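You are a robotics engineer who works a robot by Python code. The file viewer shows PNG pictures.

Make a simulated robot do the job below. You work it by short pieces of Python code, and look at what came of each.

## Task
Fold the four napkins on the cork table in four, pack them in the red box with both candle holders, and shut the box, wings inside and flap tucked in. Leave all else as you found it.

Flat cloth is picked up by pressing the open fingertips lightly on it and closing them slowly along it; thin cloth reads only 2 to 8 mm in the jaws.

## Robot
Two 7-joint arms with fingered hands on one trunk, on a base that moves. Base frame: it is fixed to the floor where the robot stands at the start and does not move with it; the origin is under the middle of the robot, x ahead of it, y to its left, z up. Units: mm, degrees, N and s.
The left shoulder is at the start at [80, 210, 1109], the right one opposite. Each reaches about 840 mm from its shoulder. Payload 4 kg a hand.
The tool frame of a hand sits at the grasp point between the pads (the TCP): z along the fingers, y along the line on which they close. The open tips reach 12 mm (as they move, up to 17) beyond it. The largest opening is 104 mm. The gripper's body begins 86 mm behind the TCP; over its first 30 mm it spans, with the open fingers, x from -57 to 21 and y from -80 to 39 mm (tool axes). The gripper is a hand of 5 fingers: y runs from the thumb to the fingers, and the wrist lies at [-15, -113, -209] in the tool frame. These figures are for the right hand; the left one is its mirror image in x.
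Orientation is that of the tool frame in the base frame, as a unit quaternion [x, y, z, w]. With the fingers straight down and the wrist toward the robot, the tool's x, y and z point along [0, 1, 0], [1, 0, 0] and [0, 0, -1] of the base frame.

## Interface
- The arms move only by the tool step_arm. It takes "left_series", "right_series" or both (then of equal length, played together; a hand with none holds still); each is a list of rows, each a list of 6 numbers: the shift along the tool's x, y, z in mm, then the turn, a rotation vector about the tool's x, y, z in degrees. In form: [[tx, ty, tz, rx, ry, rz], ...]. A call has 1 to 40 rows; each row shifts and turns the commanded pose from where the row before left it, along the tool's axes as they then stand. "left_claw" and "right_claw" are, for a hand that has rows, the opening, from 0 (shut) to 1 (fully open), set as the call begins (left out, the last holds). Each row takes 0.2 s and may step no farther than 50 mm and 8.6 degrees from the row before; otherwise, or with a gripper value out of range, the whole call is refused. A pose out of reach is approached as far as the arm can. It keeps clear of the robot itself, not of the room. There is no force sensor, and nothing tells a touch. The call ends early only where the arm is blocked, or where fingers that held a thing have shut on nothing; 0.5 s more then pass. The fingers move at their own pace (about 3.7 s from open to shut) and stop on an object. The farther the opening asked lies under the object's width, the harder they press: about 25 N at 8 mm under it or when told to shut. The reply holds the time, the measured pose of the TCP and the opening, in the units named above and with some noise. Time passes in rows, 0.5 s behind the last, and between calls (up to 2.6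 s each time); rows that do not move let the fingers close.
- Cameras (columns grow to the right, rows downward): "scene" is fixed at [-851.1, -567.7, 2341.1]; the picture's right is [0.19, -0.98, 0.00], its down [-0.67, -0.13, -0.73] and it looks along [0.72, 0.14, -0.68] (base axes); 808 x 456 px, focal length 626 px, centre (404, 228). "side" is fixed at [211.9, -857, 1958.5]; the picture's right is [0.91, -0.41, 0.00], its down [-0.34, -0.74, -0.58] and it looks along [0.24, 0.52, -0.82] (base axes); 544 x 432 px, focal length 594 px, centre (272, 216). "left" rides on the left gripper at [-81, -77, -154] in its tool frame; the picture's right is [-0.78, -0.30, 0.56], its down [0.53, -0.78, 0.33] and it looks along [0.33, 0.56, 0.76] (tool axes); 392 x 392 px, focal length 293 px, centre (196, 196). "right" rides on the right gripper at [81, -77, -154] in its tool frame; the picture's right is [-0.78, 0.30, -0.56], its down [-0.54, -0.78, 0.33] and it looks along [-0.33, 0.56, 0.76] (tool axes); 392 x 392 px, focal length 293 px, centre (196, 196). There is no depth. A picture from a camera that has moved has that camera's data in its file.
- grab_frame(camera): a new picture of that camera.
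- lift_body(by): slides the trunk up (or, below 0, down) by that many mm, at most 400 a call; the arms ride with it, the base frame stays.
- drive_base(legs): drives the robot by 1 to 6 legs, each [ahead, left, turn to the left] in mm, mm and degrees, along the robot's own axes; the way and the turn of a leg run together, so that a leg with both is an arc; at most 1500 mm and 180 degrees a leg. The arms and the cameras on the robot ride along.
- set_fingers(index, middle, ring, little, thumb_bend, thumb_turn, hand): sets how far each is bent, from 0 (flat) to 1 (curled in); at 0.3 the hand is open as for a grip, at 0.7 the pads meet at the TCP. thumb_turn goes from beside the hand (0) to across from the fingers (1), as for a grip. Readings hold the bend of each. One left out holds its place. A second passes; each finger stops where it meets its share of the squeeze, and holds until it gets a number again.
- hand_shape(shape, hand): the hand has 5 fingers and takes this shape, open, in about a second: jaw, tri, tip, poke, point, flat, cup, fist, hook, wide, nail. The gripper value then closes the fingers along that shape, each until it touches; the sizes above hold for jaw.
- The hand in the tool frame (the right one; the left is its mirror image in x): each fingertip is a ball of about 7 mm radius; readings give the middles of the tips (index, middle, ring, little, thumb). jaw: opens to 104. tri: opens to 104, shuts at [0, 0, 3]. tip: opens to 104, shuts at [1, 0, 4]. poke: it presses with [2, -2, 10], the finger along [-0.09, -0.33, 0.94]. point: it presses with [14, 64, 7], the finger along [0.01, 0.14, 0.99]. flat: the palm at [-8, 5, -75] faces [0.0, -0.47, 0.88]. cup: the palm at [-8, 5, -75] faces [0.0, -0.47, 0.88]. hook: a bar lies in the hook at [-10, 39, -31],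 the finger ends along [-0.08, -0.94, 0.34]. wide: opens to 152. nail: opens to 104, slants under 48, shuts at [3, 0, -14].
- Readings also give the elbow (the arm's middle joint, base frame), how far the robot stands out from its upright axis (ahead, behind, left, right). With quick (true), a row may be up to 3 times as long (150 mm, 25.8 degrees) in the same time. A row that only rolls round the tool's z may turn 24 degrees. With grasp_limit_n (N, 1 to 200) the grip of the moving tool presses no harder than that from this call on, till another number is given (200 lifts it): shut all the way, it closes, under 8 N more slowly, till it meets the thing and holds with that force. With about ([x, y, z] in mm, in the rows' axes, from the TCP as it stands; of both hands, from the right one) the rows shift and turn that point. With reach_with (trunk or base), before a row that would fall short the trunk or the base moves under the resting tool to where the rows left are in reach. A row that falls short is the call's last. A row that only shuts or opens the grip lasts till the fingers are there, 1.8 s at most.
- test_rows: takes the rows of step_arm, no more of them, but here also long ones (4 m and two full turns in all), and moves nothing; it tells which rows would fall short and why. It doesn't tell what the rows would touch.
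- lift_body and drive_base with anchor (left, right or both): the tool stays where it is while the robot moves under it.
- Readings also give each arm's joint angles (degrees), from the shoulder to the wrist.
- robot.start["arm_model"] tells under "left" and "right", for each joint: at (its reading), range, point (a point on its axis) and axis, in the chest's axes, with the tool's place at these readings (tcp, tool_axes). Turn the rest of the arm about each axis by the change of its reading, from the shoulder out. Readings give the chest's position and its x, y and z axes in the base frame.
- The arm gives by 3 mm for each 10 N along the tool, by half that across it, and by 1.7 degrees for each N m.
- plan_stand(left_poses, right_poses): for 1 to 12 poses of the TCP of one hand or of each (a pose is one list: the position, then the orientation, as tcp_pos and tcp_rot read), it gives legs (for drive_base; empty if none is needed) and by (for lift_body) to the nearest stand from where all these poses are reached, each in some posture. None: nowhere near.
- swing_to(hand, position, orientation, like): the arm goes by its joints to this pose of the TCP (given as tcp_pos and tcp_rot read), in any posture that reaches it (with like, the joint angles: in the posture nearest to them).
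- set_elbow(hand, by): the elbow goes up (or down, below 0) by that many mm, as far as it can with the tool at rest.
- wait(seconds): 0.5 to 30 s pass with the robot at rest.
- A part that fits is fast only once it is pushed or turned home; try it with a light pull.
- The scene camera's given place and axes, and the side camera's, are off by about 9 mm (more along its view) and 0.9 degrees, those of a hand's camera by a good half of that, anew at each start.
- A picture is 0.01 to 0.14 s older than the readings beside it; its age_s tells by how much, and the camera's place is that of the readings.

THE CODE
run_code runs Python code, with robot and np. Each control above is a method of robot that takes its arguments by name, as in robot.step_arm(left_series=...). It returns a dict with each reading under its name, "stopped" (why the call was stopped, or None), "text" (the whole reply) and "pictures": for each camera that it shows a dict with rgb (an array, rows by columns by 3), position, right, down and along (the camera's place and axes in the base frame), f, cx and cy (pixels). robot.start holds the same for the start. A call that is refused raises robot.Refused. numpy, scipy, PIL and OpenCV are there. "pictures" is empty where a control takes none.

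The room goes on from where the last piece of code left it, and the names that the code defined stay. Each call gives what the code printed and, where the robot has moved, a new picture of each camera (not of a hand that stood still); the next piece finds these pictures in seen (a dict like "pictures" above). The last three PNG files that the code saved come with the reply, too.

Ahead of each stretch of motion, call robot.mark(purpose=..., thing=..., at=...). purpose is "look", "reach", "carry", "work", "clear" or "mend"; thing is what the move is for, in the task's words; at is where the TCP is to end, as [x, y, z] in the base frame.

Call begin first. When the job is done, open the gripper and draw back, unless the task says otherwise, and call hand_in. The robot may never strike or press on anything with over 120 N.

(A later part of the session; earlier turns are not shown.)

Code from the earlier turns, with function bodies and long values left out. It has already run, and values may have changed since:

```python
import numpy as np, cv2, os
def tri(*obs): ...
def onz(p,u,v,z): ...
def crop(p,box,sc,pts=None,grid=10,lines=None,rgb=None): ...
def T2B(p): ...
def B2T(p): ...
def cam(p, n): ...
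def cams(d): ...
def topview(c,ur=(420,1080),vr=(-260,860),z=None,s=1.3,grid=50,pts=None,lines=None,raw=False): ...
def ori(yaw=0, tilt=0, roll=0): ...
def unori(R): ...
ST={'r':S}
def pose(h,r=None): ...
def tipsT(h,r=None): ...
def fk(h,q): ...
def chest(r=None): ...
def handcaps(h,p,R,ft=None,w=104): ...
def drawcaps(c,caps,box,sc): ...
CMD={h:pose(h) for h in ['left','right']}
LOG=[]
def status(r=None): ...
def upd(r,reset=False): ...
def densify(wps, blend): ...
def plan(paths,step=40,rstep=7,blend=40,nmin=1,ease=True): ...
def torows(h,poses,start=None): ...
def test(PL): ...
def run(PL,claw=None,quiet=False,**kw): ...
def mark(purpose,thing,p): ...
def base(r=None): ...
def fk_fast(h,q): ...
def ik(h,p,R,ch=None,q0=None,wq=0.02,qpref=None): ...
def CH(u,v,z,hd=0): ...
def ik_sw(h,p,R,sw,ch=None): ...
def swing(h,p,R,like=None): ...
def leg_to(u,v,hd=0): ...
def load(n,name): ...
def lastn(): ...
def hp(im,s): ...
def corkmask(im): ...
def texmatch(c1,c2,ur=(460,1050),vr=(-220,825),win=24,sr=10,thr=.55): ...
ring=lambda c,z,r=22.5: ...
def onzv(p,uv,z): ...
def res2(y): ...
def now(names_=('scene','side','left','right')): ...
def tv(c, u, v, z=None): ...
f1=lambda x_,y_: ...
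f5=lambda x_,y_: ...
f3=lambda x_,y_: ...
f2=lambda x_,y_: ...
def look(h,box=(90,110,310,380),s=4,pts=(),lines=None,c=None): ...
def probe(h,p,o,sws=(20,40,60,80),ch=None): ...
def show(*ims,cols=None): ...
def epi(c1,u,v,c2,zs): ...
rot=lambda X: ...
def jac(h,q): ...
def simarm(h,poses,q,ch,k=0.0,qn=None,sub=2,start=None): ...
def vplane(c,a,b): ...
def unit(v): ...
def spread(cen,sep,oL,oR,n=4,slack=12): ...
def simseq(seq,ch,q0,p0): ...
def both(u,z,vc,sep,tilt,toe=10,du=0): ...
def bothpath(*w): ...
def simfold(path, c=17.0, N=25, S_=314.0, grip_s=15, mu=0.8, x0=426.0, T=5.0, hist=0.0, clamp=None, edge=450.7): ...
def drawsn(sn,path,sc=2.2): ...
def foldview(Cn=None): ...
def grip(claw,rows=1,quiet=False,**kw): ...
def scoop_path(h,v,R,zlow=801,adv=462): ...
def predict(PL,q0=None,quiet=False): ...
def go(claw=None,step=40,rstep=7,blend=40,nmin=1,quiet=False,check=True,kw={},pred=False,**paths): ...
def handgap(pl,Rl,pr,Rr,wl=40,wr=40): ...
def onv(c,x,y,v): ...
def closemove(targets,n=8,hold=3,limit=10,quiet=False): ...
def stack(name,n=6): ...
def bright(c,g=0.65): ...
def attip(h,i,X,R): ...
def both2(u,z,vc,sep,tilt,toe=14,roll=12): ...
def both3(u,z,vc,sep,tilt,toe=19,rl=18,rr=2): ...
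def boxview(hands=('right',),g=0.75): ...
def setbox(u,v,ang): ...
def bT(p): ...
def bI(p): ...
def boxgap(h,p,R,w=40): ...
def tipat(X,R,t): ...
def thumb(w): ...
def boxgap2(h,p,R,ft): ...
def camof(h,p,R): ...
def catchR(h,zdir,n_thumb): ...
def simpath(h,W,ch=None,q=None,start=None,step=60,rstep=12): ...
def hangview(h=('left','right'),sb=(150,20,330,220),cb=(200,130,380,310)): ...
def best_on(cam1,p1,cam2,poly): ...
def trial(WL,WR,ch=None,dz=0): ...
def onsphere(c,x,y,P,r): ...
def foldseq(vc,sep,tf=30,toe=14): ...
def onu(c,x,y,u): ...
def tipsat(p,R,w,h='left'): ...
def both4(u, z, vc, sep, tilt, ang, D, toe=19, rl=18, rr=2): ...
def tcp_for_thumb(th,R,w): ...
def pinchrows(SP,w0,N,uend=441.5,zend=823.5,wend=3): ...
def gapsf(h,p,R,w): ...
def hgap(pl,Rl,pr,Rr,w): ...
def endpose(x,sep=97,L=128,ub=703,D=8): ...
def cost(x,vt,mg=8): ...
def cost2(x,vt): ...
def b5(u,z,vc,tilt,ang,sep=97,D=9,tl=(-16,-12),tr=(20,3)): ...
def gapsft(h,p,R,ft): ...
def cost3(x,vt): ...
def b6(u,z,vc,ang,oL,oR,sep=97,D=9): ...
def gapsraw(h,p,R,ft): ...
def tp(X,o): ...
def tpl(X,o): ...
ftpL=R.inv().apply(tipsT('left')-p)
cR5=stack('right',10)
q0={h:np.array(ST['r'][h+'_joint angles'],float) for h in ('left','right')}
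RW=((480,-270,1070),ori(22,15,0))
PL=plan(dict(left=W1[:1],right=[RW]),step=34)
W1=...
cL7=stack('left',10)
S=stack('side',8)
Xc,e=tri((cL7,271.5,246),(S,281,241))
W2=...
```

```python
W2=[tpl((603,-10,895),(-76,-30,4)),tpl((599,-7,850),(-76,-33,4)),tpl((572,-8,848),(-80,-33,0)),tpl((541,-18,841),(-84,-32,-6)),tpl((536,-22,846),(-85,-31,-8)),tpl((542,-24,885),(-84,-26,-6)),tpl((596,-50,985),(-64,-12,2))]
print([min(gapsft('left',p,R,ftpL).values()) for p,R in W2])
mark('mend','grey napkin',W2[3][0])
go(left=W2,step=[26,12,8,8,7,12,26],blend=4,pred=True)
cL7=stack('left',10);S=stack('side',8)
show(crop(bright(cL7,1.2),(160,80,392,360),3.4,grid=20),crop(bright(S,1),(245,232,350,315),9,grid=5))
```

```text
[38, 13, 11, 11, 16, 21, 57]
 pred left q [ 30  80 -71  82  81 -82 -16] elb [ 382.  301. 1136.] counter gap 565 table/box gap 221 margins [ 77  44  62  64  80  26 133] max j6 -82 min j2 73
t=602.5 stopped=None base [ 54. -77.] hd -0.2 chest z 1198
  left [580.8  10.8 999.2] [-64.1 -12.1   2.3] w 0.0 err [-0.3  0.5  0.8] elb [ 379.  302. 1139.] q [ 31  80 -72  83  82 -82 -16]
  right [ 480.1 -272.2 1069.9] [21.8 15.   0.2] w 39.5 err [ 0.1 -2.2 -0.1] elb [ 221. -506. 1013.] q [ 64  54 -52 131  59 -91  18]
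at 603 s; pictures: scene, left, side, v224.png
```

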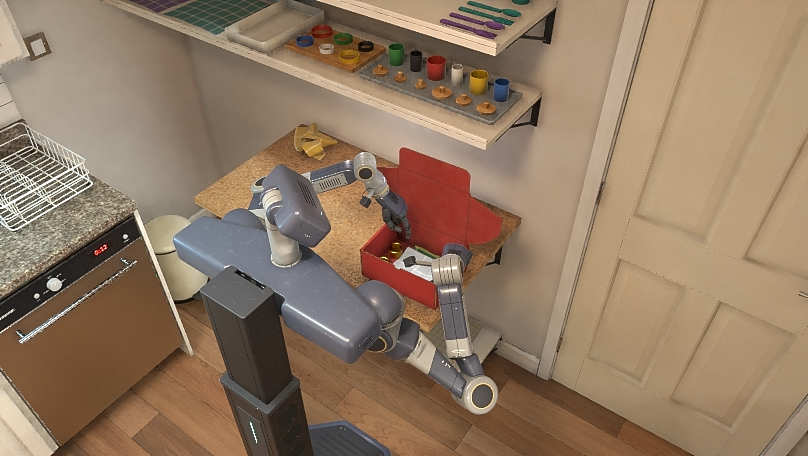

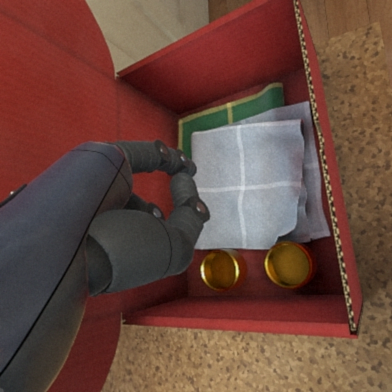

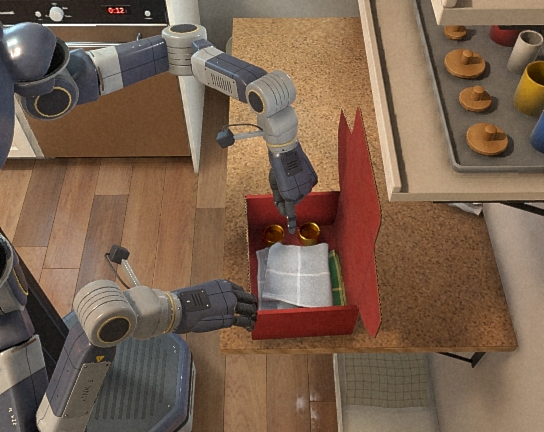

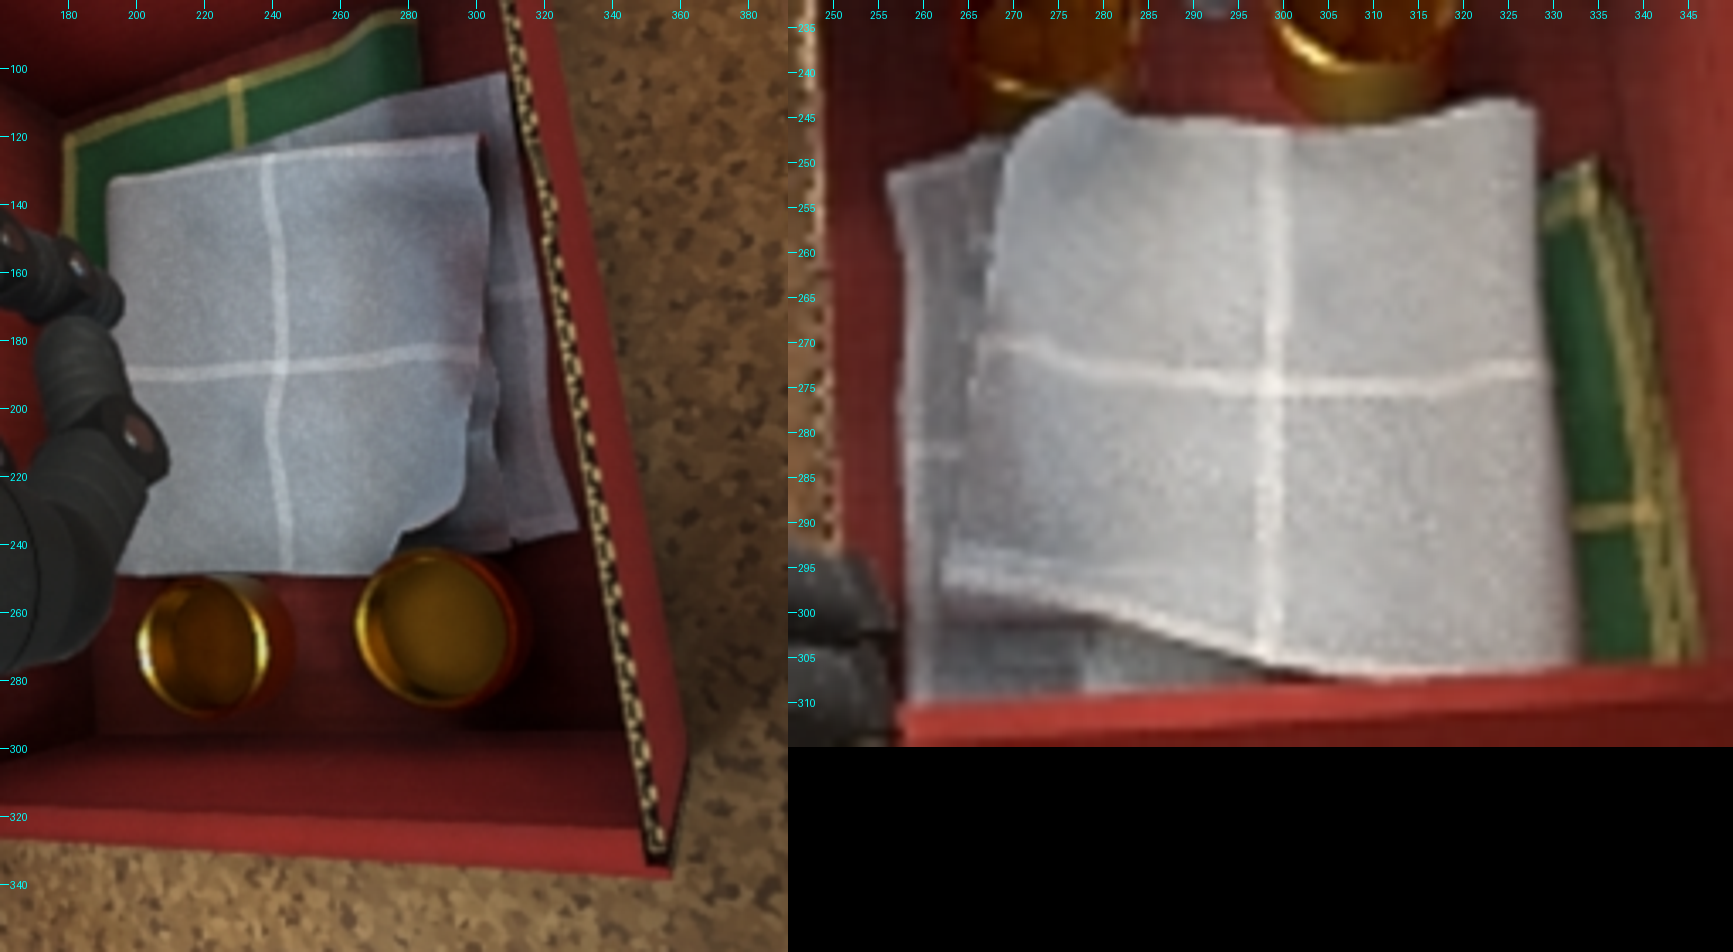

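```python
import inspect
print(status())
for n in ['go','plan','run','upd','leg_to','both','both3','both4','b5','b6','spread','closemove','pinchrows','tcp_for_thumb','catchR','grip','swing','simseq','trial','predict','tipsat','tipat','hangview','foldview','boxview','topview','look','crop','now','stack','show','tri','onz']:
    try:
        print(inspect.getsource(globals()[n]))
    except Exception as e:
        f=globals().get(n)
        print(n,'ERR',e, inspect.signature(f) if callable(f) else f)
```

```text
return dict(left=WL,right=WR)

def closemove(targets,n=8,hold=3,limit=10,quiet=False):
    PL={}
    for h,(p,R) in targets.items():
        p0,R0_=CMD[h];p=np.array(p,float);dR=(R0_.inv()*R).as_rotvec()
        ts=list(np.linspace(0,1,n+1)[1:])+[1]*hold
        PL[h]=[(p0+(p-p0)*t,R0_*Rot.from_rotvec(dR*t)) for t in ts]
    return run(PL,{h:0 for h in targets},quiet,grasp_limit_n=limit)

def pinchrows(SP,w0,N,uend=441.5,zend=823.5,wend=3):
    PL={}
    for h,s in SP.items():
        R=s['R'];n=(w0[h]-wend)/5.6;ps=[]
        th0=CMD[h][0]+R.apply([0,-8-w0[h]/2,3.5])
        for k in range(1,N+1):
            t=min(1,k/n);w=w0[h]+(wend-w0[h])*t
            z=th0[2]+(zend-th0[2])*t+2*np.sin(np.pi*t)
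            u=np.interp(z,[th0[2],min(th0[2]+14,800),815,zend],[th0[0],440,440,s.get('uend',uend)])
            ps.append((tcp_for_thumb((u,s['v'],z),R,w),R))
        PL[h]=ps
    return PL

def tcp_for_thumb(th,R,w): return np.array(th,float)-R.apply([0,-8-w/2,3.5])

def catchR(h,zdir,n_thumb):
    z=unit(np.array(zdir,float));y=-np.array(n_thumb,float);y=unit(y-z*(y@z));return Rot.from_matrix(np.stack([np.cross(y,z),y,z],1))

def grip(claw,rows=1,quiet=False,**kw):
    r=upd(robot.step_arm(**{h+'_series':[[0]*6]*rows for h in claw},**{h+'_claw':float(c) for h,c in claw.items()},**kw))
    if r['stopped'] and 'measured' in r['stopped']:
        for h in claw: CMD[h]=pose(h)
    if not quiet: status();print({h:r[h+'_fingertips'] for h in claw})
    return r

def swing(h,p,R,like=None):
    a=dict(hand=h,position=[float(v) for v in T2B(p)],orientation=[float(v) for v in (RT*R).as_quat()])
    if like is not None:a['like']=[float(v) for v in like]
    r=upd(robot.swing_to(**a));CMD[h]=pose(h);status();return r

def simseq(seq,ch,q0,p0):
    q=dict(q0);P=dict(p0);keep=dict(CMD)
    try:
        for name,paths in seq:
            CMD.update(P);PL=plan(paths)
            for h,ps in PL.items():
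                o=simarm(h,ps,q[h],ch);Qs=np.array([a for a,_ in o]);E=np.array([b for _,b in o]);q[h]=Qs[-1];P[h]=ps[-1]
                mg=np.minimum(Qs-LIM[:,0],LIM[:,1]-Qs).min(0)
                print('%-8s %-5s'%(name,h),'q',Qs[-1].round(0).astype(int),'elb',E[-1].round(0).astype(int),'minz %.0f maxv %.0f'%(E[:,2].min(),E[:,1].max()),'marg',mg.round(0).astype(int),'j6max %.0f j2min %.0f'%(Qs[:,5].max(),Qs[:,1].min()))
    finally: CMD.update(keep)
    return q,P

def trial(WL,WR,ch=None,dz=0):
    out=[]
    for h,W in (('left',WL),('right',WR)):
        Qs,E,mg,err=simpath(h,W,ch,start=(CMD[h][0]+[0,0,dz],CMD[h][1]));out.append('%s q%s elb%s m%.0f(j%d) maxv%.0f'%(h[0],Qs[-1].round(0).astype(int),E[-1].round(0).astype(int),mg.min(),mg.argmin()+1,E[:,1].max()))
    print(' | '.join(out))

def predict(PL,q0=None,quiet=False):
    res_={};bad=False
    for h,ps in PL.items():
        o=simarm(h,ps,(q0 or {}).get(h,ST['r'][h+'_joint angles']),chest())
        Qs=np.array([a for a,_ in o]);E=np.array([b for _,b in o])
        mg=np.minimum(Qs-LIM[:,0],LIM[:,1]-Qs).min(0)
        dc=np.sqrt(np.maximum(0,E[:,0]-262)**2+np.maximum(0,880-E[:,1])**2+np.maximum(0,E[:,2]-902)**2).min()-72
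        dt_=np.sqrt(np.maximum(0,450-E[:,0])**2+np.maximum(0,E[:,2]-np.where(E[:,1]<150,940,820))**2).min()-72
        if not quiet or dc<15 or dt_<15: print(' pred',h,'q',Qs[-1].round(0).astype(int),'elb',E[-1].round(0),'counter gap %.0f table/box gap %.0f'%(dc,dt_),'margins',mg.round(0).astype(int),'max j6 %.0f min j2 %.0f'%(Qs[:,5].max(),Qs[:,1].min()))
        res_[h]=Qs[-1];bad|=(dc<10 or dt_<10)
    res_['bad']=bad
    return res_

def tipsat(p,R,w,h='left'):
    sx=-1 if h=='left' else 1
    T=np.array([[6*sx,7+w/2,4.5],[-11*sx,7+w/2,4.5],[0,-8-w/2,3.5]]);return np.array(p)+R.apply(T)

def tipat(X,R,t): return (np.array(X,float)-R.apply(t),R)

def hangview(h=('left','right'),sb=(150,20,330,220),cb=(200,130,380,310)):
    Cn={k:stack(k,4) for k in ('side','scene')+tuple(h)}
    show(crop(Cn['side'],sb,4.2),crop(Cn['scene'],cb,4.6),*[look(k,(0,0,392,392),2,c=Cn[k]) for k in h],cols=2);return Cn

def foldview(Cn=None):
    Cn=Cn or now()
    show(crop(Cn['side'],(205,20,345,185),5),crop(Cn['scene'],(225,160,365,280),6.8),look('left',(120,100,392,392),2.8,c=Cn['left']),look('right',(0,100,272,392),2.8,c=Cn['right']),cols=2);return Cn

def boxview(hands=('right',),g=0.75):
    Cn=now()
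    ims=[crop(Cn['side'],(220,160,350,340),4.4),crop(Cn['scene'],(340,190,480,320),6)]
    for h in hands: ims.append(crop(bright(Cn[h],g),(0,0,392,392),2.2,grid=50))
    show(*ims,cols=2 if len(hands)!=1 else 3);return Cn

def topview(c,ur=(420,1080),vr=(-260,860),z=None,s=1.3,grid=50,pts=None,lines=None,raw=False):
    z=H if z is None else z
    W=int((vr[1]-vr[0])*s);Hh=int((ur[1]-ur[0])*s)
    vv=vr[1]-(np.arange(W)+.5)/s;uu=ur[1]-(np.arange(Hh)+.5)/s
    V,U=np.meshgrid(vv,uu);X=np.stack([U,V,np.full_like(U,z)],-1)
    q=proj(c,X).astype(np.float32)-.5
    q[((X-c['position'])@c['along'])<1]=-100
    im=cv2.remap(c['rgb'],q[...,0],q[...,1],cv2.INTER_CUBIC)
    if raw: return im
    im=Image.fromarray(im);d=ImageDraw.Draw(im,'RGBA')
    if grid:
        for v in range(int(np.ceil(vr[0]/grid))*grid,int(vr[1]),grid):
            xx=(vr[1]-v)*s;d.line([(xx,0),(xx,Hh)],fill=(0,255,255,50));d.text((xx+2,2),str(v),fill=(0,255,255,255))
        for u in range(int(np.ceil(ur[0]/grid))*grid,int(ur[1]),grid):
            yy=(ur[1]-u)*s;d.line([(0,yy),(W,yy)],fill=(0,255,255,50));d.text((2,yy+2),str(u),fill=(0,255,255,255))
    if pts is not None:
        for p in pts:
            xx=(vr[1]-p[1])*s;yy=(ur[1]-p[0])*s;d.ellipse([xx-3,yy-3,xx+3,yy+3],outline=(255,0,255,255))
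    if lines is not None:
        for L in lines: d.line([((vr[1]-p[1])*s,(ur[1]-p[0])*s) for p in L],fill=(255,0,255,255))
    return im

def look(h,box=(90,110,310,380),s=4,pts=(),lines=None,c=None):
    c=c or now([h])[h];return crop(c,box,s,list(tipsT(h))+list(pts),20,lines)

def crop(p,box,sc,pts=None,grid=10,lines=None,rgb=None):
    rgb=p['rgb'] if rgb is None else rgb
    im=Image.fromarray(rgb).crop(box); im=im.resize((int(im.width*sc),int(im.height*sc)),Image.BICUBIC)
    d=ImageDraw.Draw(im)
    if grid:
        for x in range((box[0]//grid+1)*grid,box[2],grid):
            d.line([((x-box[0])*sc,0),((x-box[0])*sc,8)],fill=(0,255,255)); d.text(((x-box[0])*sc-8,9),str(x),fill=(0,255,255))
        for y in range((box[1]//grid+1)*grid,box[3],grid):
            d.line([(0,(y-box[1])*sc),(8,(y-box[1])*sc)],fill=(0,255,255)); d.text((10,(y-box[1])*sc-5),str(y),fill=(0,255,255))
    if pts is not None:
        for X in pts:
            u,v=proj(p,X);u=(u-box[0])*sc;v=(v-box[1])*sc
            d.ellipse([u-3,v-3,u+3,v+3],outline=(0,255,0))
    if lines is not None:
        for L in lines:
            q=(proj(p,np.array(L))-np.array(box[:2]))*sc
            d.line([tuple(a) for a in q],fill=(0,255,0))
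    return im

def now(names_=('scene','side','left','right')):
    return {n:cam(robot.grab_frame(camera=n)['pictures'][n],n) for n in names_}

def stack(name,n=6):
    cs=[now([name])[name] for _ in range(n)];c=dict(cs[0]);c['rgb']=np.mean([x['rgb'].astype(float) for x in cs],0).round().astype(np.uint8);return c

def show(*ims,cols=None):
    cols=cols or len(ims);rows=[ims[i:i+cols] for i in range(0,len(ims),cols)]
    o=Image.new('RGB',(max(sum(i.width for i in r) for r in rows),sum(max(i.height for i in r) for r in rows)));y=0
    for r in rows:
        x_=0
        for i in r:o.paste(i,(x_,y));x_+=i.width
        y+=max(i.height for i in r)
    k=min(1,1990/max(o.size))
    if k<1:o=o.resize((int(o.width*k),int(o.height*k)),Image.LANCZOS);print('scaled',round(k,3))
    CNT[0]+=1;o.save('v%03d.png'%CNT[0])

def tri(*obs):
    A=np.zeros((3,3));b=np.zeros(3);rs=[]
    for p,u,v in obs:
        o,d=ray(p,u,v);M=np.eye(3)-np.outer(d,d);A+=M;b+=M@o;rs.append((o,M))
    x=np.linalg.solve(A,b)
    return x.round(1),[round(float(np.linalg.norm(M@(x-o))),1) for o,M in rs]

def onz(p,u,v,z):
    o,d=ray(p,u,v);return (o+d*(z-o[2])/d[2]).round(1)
at 603 s; pictures: none, as the robot has not moved
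```

```python
status()
```

```text
t=602.5 stopped=None base [ 54. -77.] hd -0.2 chest z 1198
  left [580.8  10.8 999.2] [-64.1 -12.1   2.3] w 0.0 err [-0.3  0.5  0.8] elb [ 379.  302. 1139.] q [ 31  80 -72  83  82 -82 -16]
  right [ 480.1 -272.2 1069.9] [21.8 15.   0.2] w 39.5 err [ 0.1 -2.2 -0.1] elb [ 221. -506. 1013.] q [ 64  54 -52 131  59 -91  18]
at 603 s; pictures: none, as the robot has not moved
```

```python
Cn={k:stack(k,4) for k in ('scene','side')}
show(crop(Cn['scene'],(0,0,808,456),2.3,grid=50))
show(crop(Cn['side'],(0,0,544,432),3,grid=50))
```

```text
at 603 s; pictures: v225.png, v226.png
```

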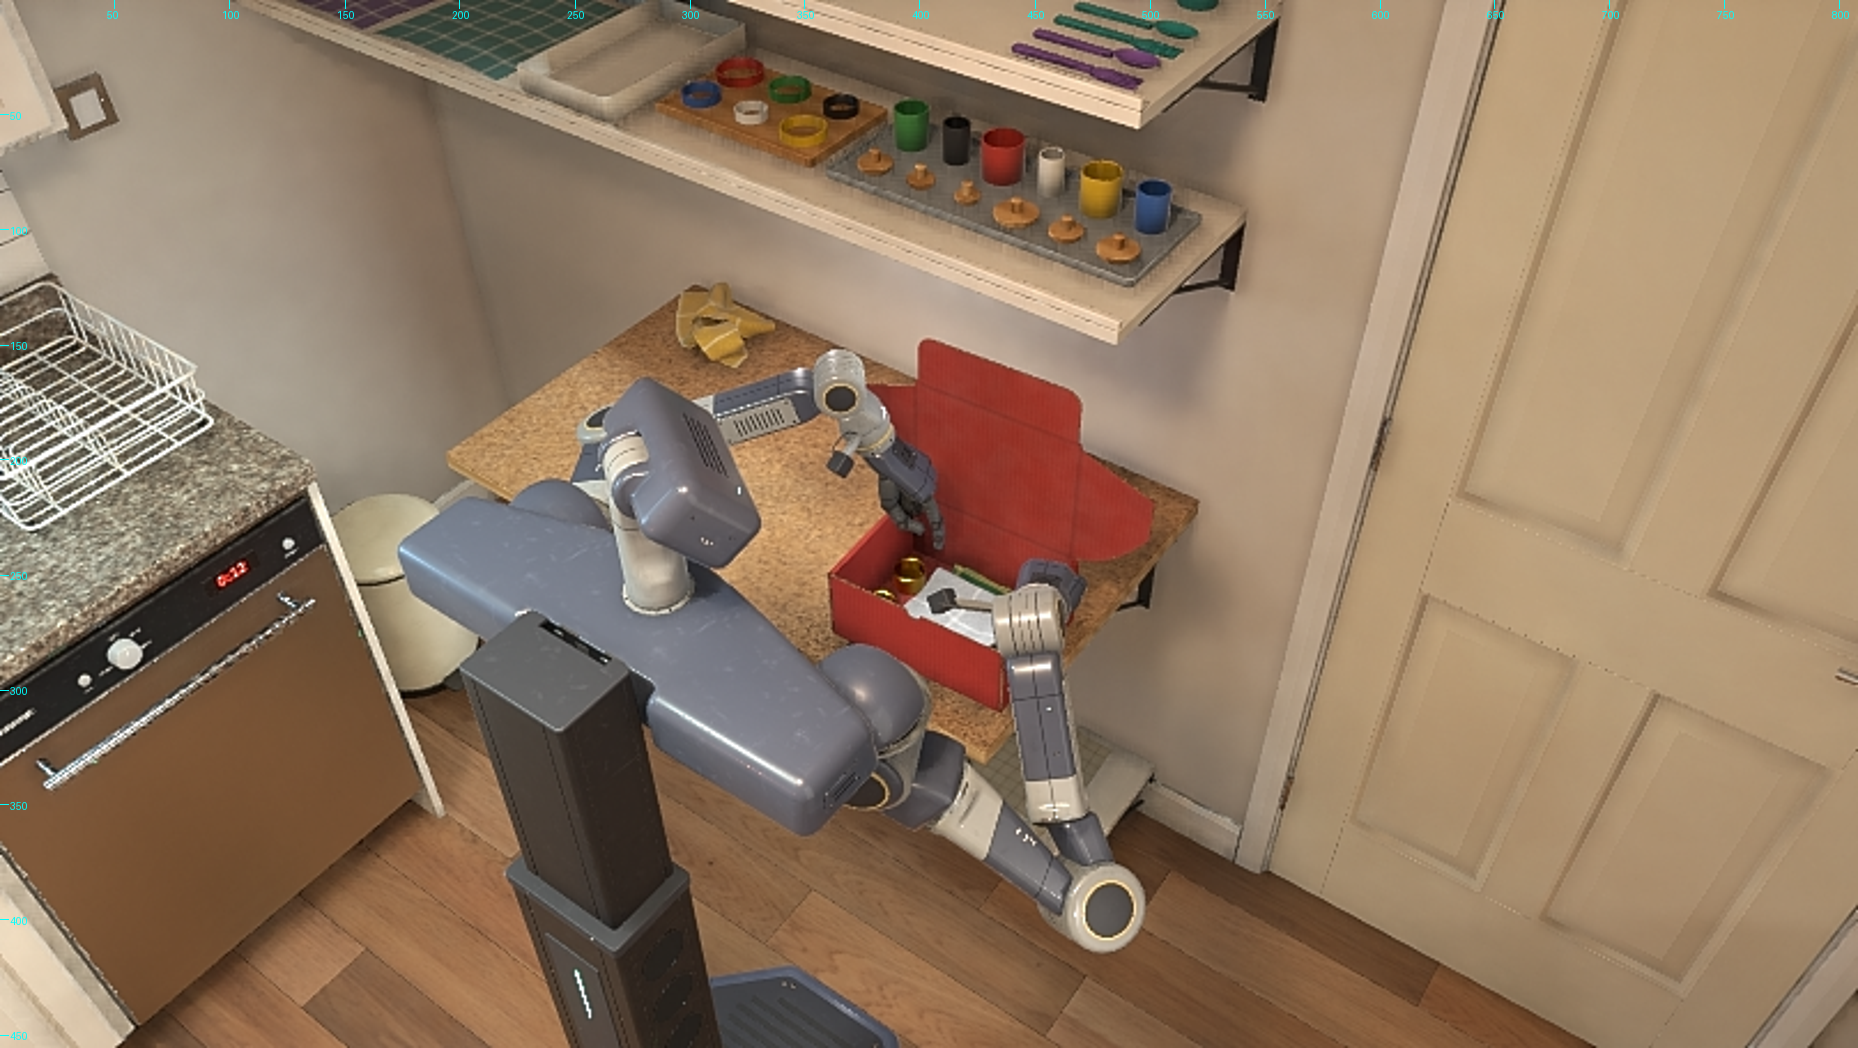

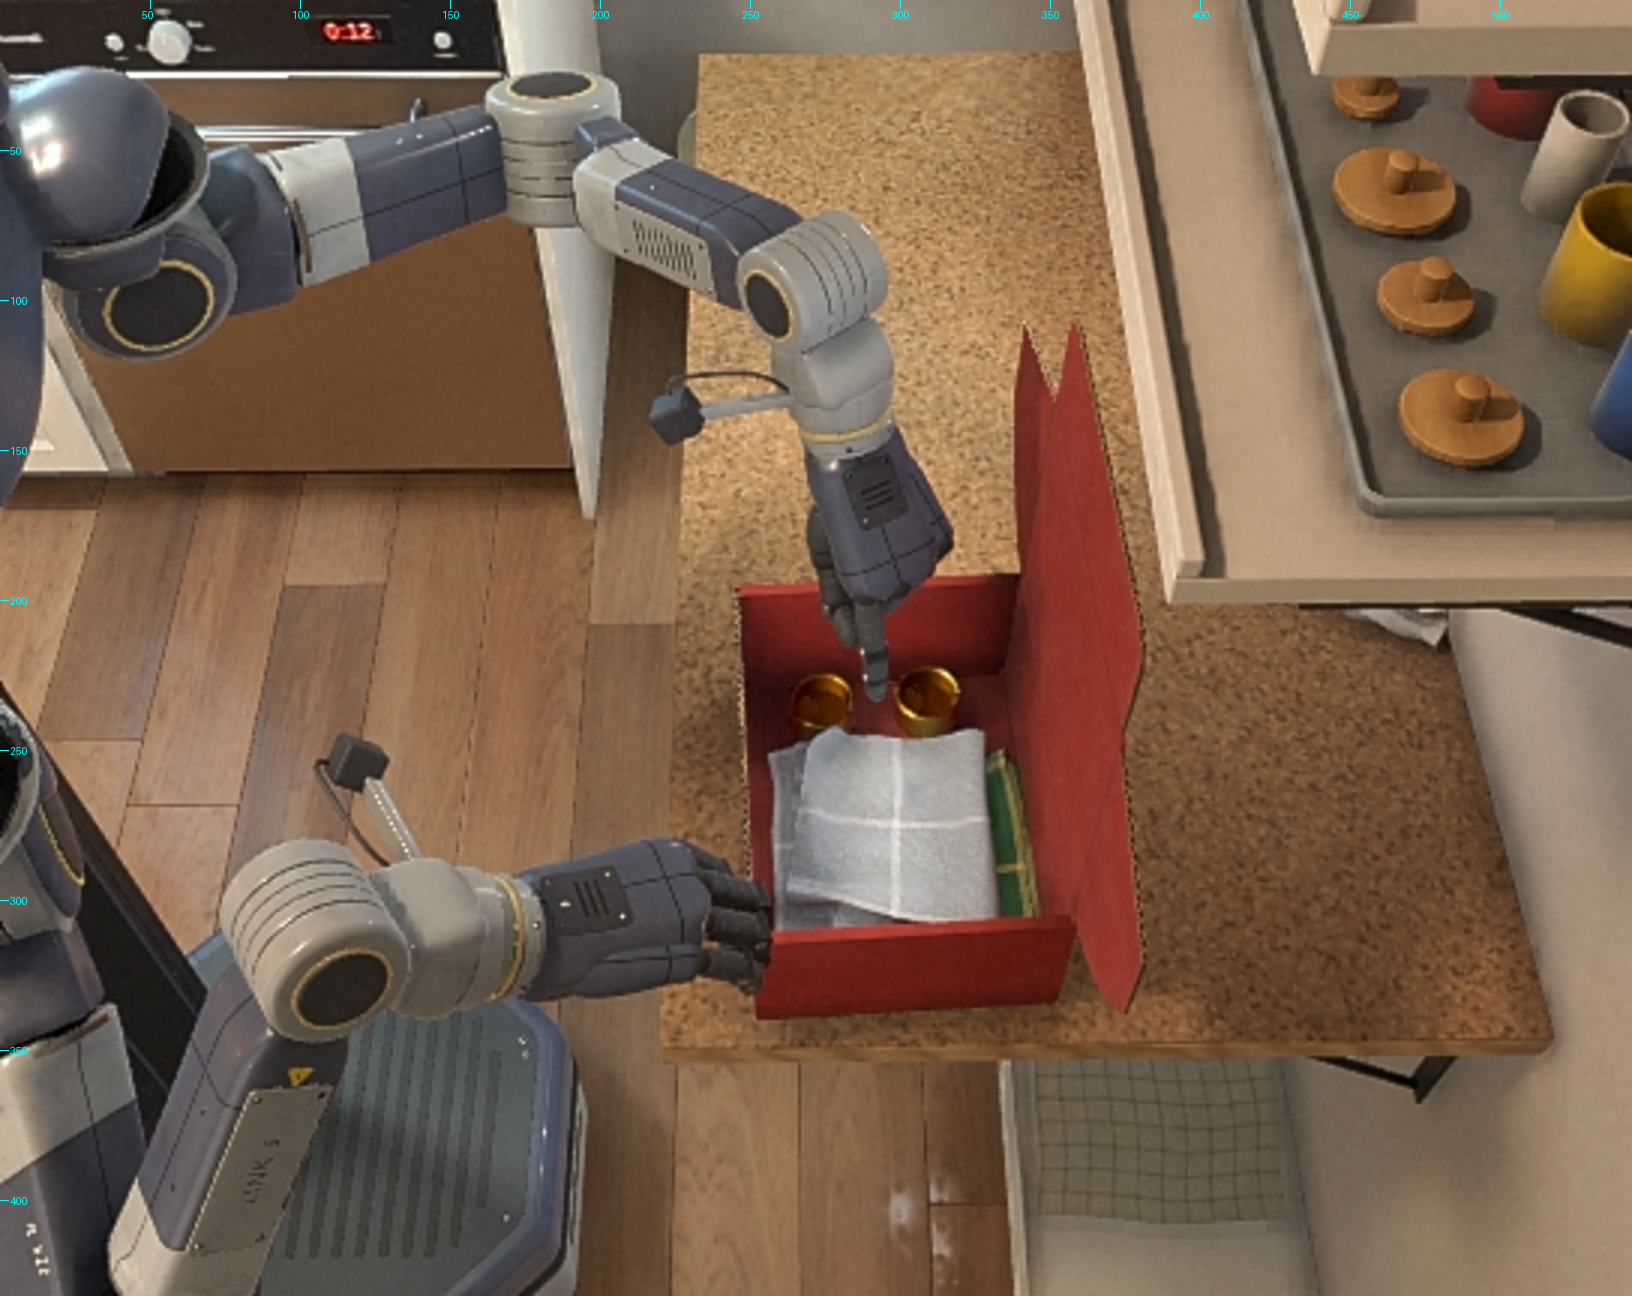

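```python
for r in LOG:
    if r['clock']>330 and r['clock']<520:
        b=r['robot x, y, heading'];cp,_=chest(r)
        s='%.0f b%s z%.0f'%(r['clock'],B2T([b[0],b[1],0])[:2].round(0).astype(int),cp[2])
        for h in ('left','right'):
            p,R=pose(h,r);s+=' | %s %s %s w%.0f q%s'%(h[0],p.round(0).astype(int),unori(R).round(0).astype(int),r[h+'_grip_width'],np.round(r[h+'_joint angles']).astype(int))
        print(s.replace('  ',' '))
```

```text
343] z1198 | l [ 769 547 1085] [-16 15 -5] w31 q[ 56 77 -66 101 63 -66 26] | r [ 561 -124 859] [ 0 -17 -8] w96 q[ 87 33 -55 100 31 -96 -23]
366 b[192 343] z1198 | l [ 769 547 1085] [-16 15 -5] w31 q[ 56 77 -66 101 63 -66 26] | r [ 607 -131 842] [ 0  3 -10] w96 q[ 91 21 -50 100 33 -75 -38]
368 b[192 343] z1198 | l [ 769 547 1085] [-16 15 -5] w31 q[ 56 77 -66 101 63 -66 26] | r [621 -92 836] [ 6 6 -5] w96 q[ 90 19 -50 99 40 -75 -43]
370 b[192 343] z1198 | l [ 769 547 1085] [-16 15 -5] w31 q[ 56 77 -66 101 63 -66 26] | r [ 585 -128 888] [14 -6 -5] w96 q[ 88 36 -49 97 48 -92 -40]
373 b[192 343] z1198 | l [ 769 547 1085] [-16 15 -5] w31 q[ 56 77 -66 101 63 -66 26] | r [636 -66 844] [12 8 -2] w96 q[ 87 21 -50 98 47 -76 -44]
374 b[192 343] z1198 | l [ 769 547 1085] [-16 15 -5] w31 q[ 56 77 -66 101 63 -66 26] | r [634 -69 832] [12 8 -2] w96 q[ 88 20 -50 96 46 -75 -46]
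376 b[192 343] z1198 | l [ 769 547 1085] [-16 15 -5] w31 q[ 56 77 -66 101 63 -66 26] | r [ 591  -9 1009] [12 12 0] w96 q[ 86 35 -43 123 60 -96 -16]
379 b[192 343] z1198 | l [845 431 945] [-25 18  0] w36 q[ 36 65 -78 82 43 -45 25] | r [ 591 -10 1009] [12 12 0] w96 q[ 86 35 -43 123 60 -96 -16]
380 b[192 343] z1198 | l [869 393 897] [-12 20  0] w36 q[ 23 56 -74 74 15 -48 47] | r [ 591 -10 1009] [12 12 0] w96 q[ 86 35 -43 123 60 -96 -16]
382 b[192 343] z1198 | l [896 383 842] [-27 18  8] w28 q[ 18 60 -81 57 30 -30 27] | r [ 591 -10 1009] [12 12 0] w96 q[ 86 35 -43 123 60 -96 -16]
385 b[192 343] z1198 | l [898 383 839] [-27 18  8] w0 q[ 18 60 -81 56 31 -29 27] | r [ 591 -10 1009] [12 12 0] w96 q[ 86 35 -43 123 60 -96 -16]
388 b[192 343] z1197 | l [ 650 431 1190] [-20 32  0] w0 q[ 44 83 -51 130 50 -87 53] | r [ 591 -10 1010] [12 12 0] w96 q[ 86 35 -43 122 60 -96 -16]
393 b[-62 327] z1197 | l [ 393 410 1189] [-20 32  0] w0 q[ 44 83 -52 130 50 -86 52] | r [ 335 -30 1008] [12 12 0] w96 q[ 86 35 -43 122 60 -96 -16]
394 b[-65 322] z1197 | l [ 389 410 1190] [-20 32  0] w0 q[ 44 83 -52 130 50 -86 52] | r [ 331 -31 1010] [12 12 0] w94 q[ 86 35 -43 122 60 -96 -16]
401 b[-65 322] z1199 | l [ 472 319 1166] [ 6 24 0] w0 q[  7  90 -66  99  28 -108  73] | r [417 119 976] [10 12 50] w34 q[ 66 23 -42 104 71 -79  7]
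404 b[-65 322] z1198 | l [ 472 320 1166] [ 6 24 0] w0 q[  7  90 -66  99  28 -108  72] | r [457 229 936] [ 6 24 57] w37 q[ 57  2 -50 106 52 -48 10]
406 b[-65 322] z1198 | l [ 472 320 1166] [ 6 24 0] w0 q[  7  90 -66  99  28 -108  73] | r [477 266 906] [ 6 24 57] w37 q[ 50  4 -54 98 50 -37 13]
408 b[-65 322] z1198 | l [ 472 320 1166] [ 6 24 0] w0 q[  7  90 -66  99  28 -108  72] | r [477 272 908] [ 6 24 57] w0 q[ 49  5 -54 98 48 -36 15]
411 b[-65 322] z1198 | l [ 405 517 1124] [-12 28  0] w0 q[ 64 64 -56 132 47 -80 35] | r [ 404 263 1124] [12 28 0] w0 q[ 20  58 -50 129  16 -103  42]
414 b[-65 322] z1197 | l [403 296 901] [-15 20 -50] w0 q[ 76  16 -103 106  34 -34  35] | r [ 402 205 1129] [-8 35 15] w0 q[ 24  49 -54 136  -6 -107  56]
417 b[-65 322] z1197 | l [395 340 934] [-15 20 -50] w38 q[ 82  24 -104 113  42 -38  37] | r [ 401 205 1129] [-8 35 15] w0 q[ 24  49 -54 136  -6 -107  56]
422 b[-65 322] z1197 | l [385 420 956] [-15 15 -55] w38 q[ 88 42 -99 112 81 -39 20] | r [ 414 290 1170] [42 22 0] w0 q[ 23 67 -35 113 55 -92 17]
425 b[-65 322] z1197 | l [380 370 932] [-27 13 -58] w38 q[ 74 41 -94 101 94 -44  6] | r [ 414 290 1170] [42 22 0] w0 q[ 23 68 -35 113 56 -92 17]
427 b[-65 322] z1197 | l [360 329 912] [-27 13 -58] w38 q[ 75  37 -102 104  86 -37  11] | r [ 414 290 1170] [42 22 0] w0 q[ 23 67 -35 113 56 -92 17]
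430 b[-65 322] z1197 | l [352 330 913] [-27 13 -58] w16 q[ 77  37 -104 105  85 -37  11] | r [ 414 290 1170] [42 22 0] w0 q[ 23 67 -35 113 56 -92 17]
432 b[-65 322] z1197 | l [346 319 908] [-27 13 -58] w2 q[ 77  36 -106 106  82 -35  12] | r [ 414 290 1170] [42 22 0] w0 q[ 23 67 -35 113 56 -92 17]
435 b[-65 322] z1197 | l [ 408 519 1135] [-12 33  0] w1 q[ 73 74 -66 134 47 -66 44] | r [ 407 251 1134] [12 33 0] w0 q[ 25 57 -52 132 14 -99 41]
437 b[-65 322] z1112 | l [ 407 519 1051] [-12 33  0] w1 q[ 73 74 -66 134 46 -66 44] | r [ 407 251 1050] [12 33 0] w0 q[ 25 57 -52 132 14 -99 42]
440 b[-65 322] z1112 | l [707 522 868] [-14 25  0] w1 q[ 32 72 -80 54 58 -26 14] | r [706 249 867] [14 25 0] w0 q[ 13 62 -54 52 27 -37 22]
442 b[-65 322] z1112 | l [713 521 867] [-14 25  0] w1 q[ 31 73 -79 51 60 -25 12] | r [713 248 866] [14 25 0] w0 q[ 12 63 -54 50 28 -36 21]
445 b[-65 322] z1112 | l [433 522 834] [-14 38  0] w1 q[ 103  38 -116 116  10 -23  24] | r [433 248 832] [14 38 0] w0 q[ 52 -18 -58 116  9 -33 -24]
448 b[-65 322] z1112 | l [392 521 840] [-14 35  0] w31 q[ 107  47 -124 124  1 -26  39] | r [392 248 839] [14 35 0] w30 q[ 40 -23 -48 124  4 -37 -22]
452 b[-65 322] z1112 | l [392 251 830] [ 8 42 0] w56 q[ -7  37 -85  92 -42 -102  88] | r [406 69 984] [10 16 45] w39 q[ 58 35 -23 108 73 -92 16]
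453 b[-65 322] z1112 | l [468 251 808] [ 8 48 0] w59 q[ -5 41 -86 77 -44 -90 97] | r [406 69 984] [10 16 45] w39 q[ 58 35 -23 108 73 -92 16]
456 b[-65 322] z1112 | l [445 251 831] [ 8 48 0] w0 q[ -5 41 -86 83 -44 -95 93] | r [406 69 984] [10 16 45] w39 q[ 58 35 -23 108 73 -92 16]
458 b[-65 322] z1111 | l [460 285 945] [-7 32 0] w0 q[ 10 53 -72 108 -8 -88 62] | r [406 69 984] [10 16 45] w39 q[ 58 35 -23 108 73 -92 17]
460 b[-65 322] z1112 | l [ 470 340 1060] [-20 20  0] w0 q[ 16 72 -47 106 34 -94 37] | r [405 184 964] [ 8 20 57] w39 q[ 48 15 -29 121 59 -76 27]
462 b[-65 322] z1112 | l [ 480 335 1062] [ 0 20 0] w0 q[  7  77 -52 100  20 -107  55] | r [411 255 993] [-8 25 58] w38 q[ 26  8 -42 134  2 -64 66]
463 b[-65 322] z1112 | l [ 480 335 1062] [ 0 20 0] w0 q[  7  77 -52 100  20 -107  55] | r [449 302 962] [-27  9 61] w38 q[ 16 17 -46 122 -11 -67 90]
466 b[-65 322] z1112 | l [ 480 335 1062] [ 0 20 0] w0 q[  7  77 -52 100  20 -107  55] | r [446 302 967] [-27  9 61] w0 q[ 16 18 -46 123 -11 -69 90]
469 b[-65 322] z1112 | l [ 378 388 1088] [-19 30 -18] w0 q[ 27 59 -35 132 40 -99 47] | r [ 379 280 1087] [19 30 2] w0 q[ 17  66 -41 130  28 -107  42]
474 b[-65 322] z1112 | l [678 388 865] [-19 28 -19] w0 q[ 18 54 -46 58 49 -33  7] | r [697 283 872] [19 28 2] w0 q[ 12 60 -53 54 30 -33 17]
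477 b[-65 322] z1112 | l [467 369 844] [-19 40 -18] w0 q[ 42  0 -54 108 22 -33 -2] | r [454 264 846] [19 40 2] w0 q[ 60 -8 -68 112 15 -35 -21]
480 b[-65 322] z1112 | l [428 369 852] [-19 45 -18] w59 q[ 40 -15 -46 114 33 -28 -25] | r [424 264 852] [19 45 2] w58 q[ 44 -19 -49 116 30 -29 -42]
482 b[-65 322] z1112 | l [477 356 808] [-19 46 -14] w87 q[ 41 -4 -54 99 28 -15 -18] | r [465 267 815] [19 45 2] w61 q[ 49 -10 -56 104 32 -22 -38]
485 b[-65 322] z1112 | l [446 358 834] [-19 46 -14] w0 q[ 38 -12 -48 108 30 -20 -24] | r [446 261 832] [19 45 2] w0 q[ 46 -14 -51 110 33 -26 -42]
488 b[-65 322] z1112 | l [ 530 358 1015] [-16 34 -12] w0 q[ 26 54 -54 106 19 -66 43] | r [ 531 261 1024] [20 34 3] w0 q[ 28 54 -50 106 25 -67 28]
490 b[-65 322] z1197 | l [ 530 358 1099] [-16 34 -12] w0 q[ 26 54 -54 106 19 -66 43] | r [ 531 260 1108] [20 34 3] w0 q[ 28 54 -50 106 25 -67 28]
493 b[-56 -75] z1197 | l [ 541 -40 1100] [-16 34 -12] w0 q[ 26 54 -54 106 19 -66 43] | r [ 542 -137 1109] [20 34 3] w0 q[ 28 54 -50 107 25 -67 28]
497 b[-56 -76] z1196 | l [675 -34 966] [-8 50 -8] w0 q[ 9 38 -43 70 -39 -25 71] | r [ 661 -128 980] [18 28 8] w0 q[ 19 53 -49 71 28 -42 20]
500 b[-56 -76] z1197 | l [589 -35 889] [-21 18 -16] w0 q[ 32 55 -77 75 44 -35 30] | r [ 582 -132 897] [14 7 2] w0 q[ 18 50 -55 76 24 -65 25]
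507 b[-56 -76] z1197 | l [589 -35 889] [-21 18 -16] w2 q[ 32 55 -77 75 44 -35 30] | r [ 582 -132 897] [14 7 2] w0 q[ 18 50 -55 76 24 -65 25]
510 b[-56 -76] z1197 | l [682 -38 965] [-3 53 2] w1 q[ 7 41 -48 65 -54 -33 80] | r [ 665 -132 985] [18 30 8] w0 q[ 19 53 -49 71 28 -41 20]
514 b[-56 -76] z1197 | l [592 -35 886] [-21 18 -16] w1 q[ 31 52 -73 74 43 -37 27] | r [ 586 -132 894] [14 7 2] w0 q[ 19 51 -56 75 25 -63 26]
519 b[-56 -76] z1196 | l [ 555 -29 1011] [-16 26 -10] w35 q[ 33 55 -68 98 23 -57 44] | r [ 554 -138 1013] [16 24 3] w34 q[ 27 48 -54 99 20 -66 28]
at 603 s; pictures: none, as the robot has not moved
```

```python
print(ST['r']['text'][-900:])
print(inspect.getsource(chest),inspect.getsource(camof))
WL=[((565,90,1050),ori(-45,5,0)),((560,150,1085),ori(-32,18,-3))]
WR=[((435,-340,1060),ori(16,13,0)),((400,-410,1045),ori(12,12,0))]
trial(WL,WR)
```

```text
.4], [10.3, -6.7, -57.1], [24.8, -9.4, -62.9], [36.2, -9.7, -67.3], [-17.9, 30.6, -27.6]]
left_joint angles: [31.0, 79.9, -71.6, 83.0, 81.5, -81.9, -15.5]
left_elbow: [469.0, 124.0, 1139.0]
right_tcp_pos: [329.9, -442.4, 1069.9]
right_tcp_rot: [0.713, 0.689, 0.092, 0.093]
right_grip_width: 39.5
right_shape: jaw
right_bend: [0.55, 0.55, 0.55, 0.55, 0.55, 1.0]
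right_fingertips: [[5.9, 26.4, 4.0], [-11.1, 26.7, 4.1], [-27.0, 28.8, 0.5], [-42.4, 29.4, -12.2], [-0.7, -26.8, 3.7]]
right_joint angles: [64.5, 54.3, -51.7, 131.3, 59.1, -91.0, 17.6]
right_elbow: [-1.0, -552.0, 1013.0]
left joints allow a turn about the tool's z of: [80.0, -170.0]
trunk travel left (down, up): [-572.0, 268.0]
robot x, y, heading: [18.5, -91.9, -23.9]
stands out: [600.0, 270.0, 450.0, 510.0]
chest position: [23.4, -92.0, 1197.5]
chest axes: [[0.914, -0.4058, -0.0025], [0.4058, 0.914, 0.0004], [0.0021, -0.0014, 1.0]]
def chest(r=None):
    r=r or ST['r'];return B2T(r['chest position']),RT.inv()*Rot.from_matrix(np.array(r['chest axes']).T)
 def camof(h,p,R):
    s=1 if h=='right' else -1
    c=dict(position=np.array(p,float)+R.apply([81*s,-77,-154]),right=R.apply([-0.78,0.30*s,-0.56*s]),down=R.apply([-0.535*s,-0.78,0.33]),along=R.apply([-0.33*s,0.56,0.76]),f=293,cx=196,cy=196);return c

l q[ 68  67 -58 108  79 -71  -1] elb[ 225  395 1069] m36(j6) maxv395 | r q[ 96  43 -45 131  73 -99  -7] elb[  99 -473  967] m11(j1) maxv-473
at 603 s; pictures: none, as the robot has not moved
```

```python
mark('clear','grey napkin',(560,150,1085))
r=upd(robot.hand_shape(shape='jaw',hand='left'),True)
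WL=[((565,90,1050),ori(-45,5,0)),((560,150,1085),ori(-32,18,-3))]
WR=[((450,-292,1070),ori(18,14,0)),((424,-307,1070),ori(14,13,0))]
go(left=WL,right=WR,claw={'left':0.35},pred=True)
Cn={k:stack(k,4) for k in ('scene','side','left')}
show(crop(Cn['scene'],(270,100,450,230),6),crop(Cn['left'],(0,0,392,392),2,grid=50))
```

```text
pred left q [ 68  67 -58 108  78 -71  -1] elb [ 225.  394. 1068.] counter gap 442 table/box gap 250 margins [ 39  45  76  39  83  34 158] max j6 -71 min j2 67
 pred right q [ 75  53 -47 140  65 -99  21] elb [ 180. -510. 1006.] counter gap 1316 table/box gap 171 margins [ 32  70  95   7  99  16 151] max j6 -91 min j2 53
t=605.6 stopped=None base [ 54. -77.] hd -0.2 chest z 1197
  left [ 560.1  151.4 1084. ] [-31.6  18.2  -3.2] w 35.3 err [ 0.1  1.4 -1. ] elb [ 221.  391. 1065.] q [ 68  66 -58 108  78 -71  -1]
  right [ 424.4 -306.5 1069.5] [14.3 13.3  0. ] w 39.5 err [ 0.4  0.5 -0.5] elb [ 178. -513. 1006.] q [ 75  53 -47 140  65 -99  22]
at 606 s; pictures: scene, right, left, side, v227.png
```

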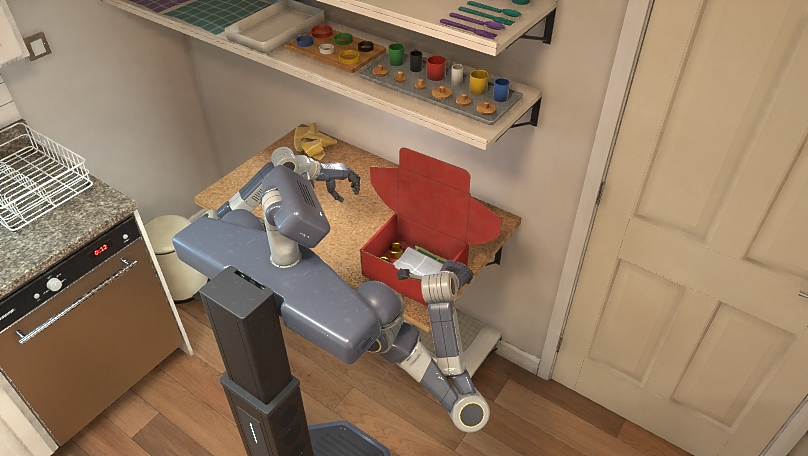

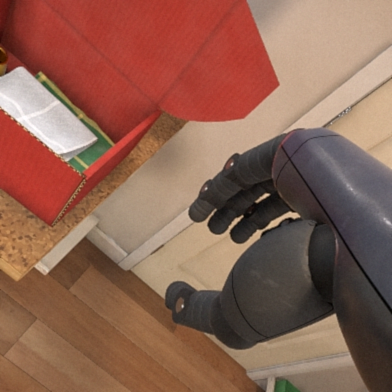

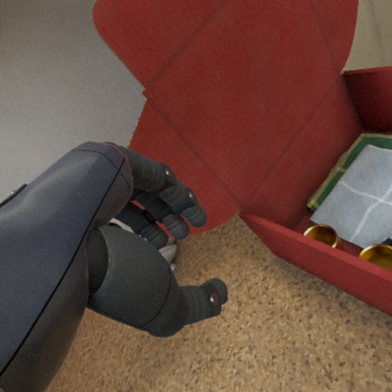

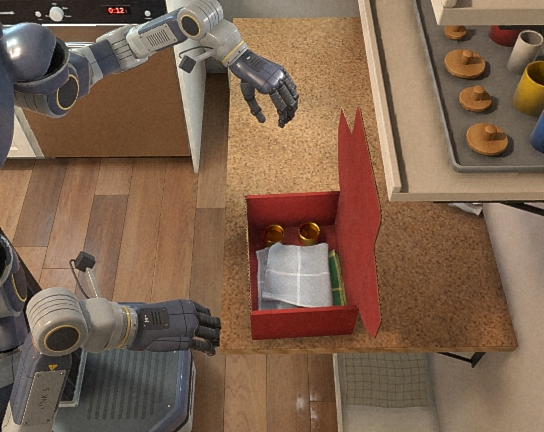

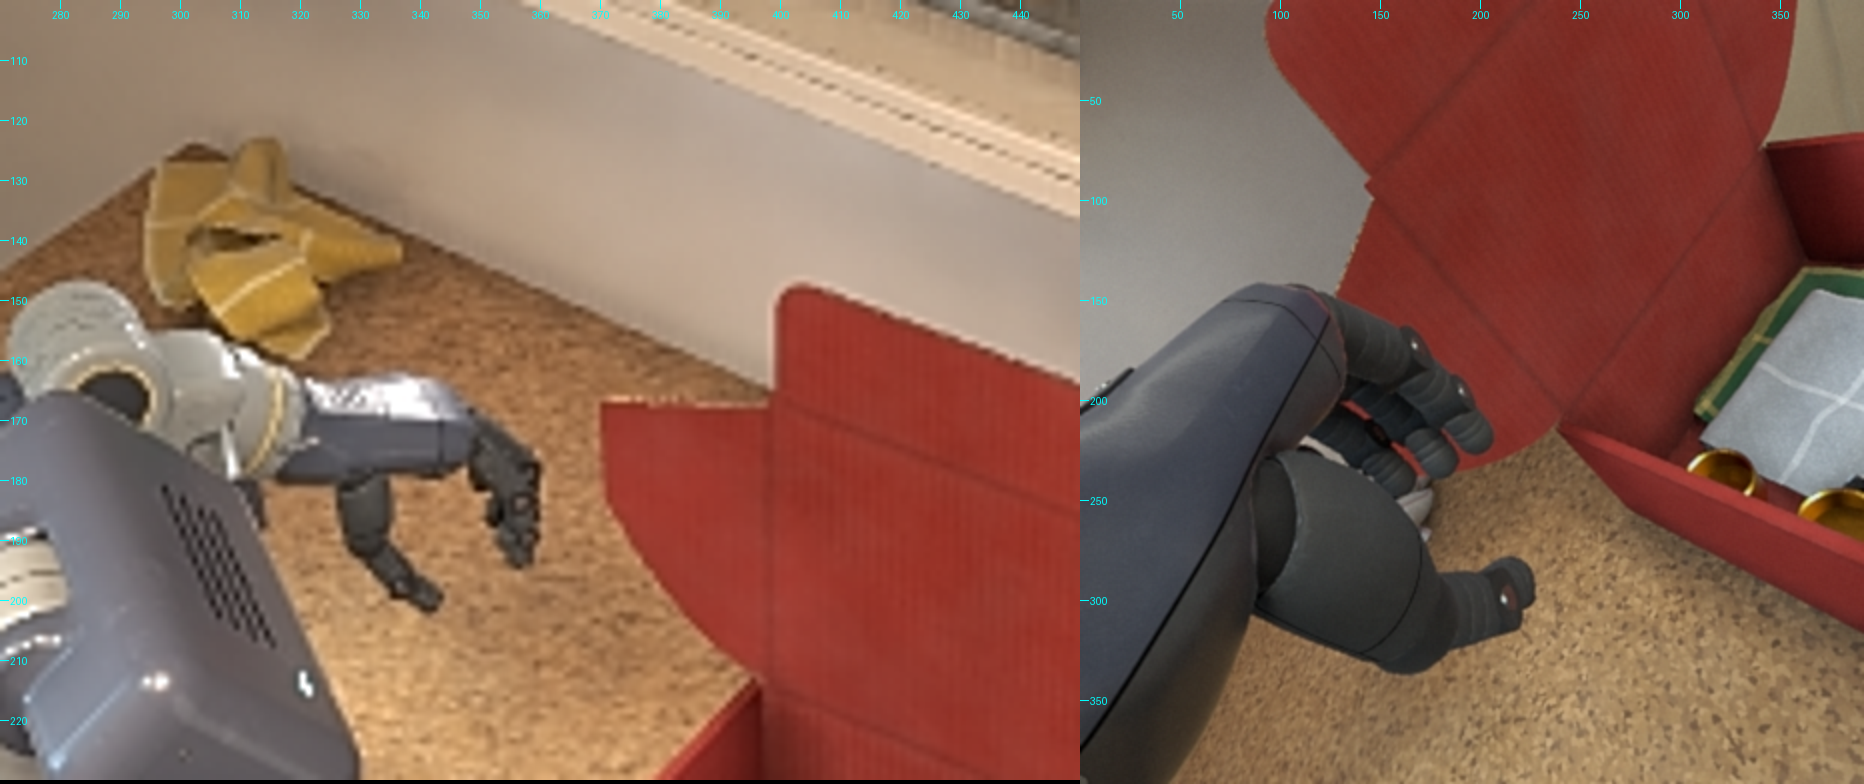

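```python
mark('reach','white napkin',(746,478,1085))
r=upd(robot.drive_base(legs=[leg_to(238,250,0)]),True);status()
Cn={k:stack(k,4) for k in ('scene','side','left')};CA=Cn
show(crop(Cn['left'],(0,0,392,392),2.4,grid=50),crop(Cn['left'],(160,130,330,300),5.5,grid=20))
```

```text
t=608.4 stopped=None base [241. 249.] hd -0.1 chest z 1197
  left [ 745.9  477.3 1083.5] [-31.5  18.2  -3.3] w 35.3 err [0. 0. 0.] elb [ 407.  716. 1065.] q [ 68  66 -58 109  78 -71  -1]
  right [ 611.5   19.3 1069.6] [14.5 13.  -0.1] w 39.5 err [0. 0. 0.] elb [ 367. -188. 1007.] q [ 75  53 -47 140  65 -99  22]
at 608 s; pictures: scene, right, left, side, v228.png
```

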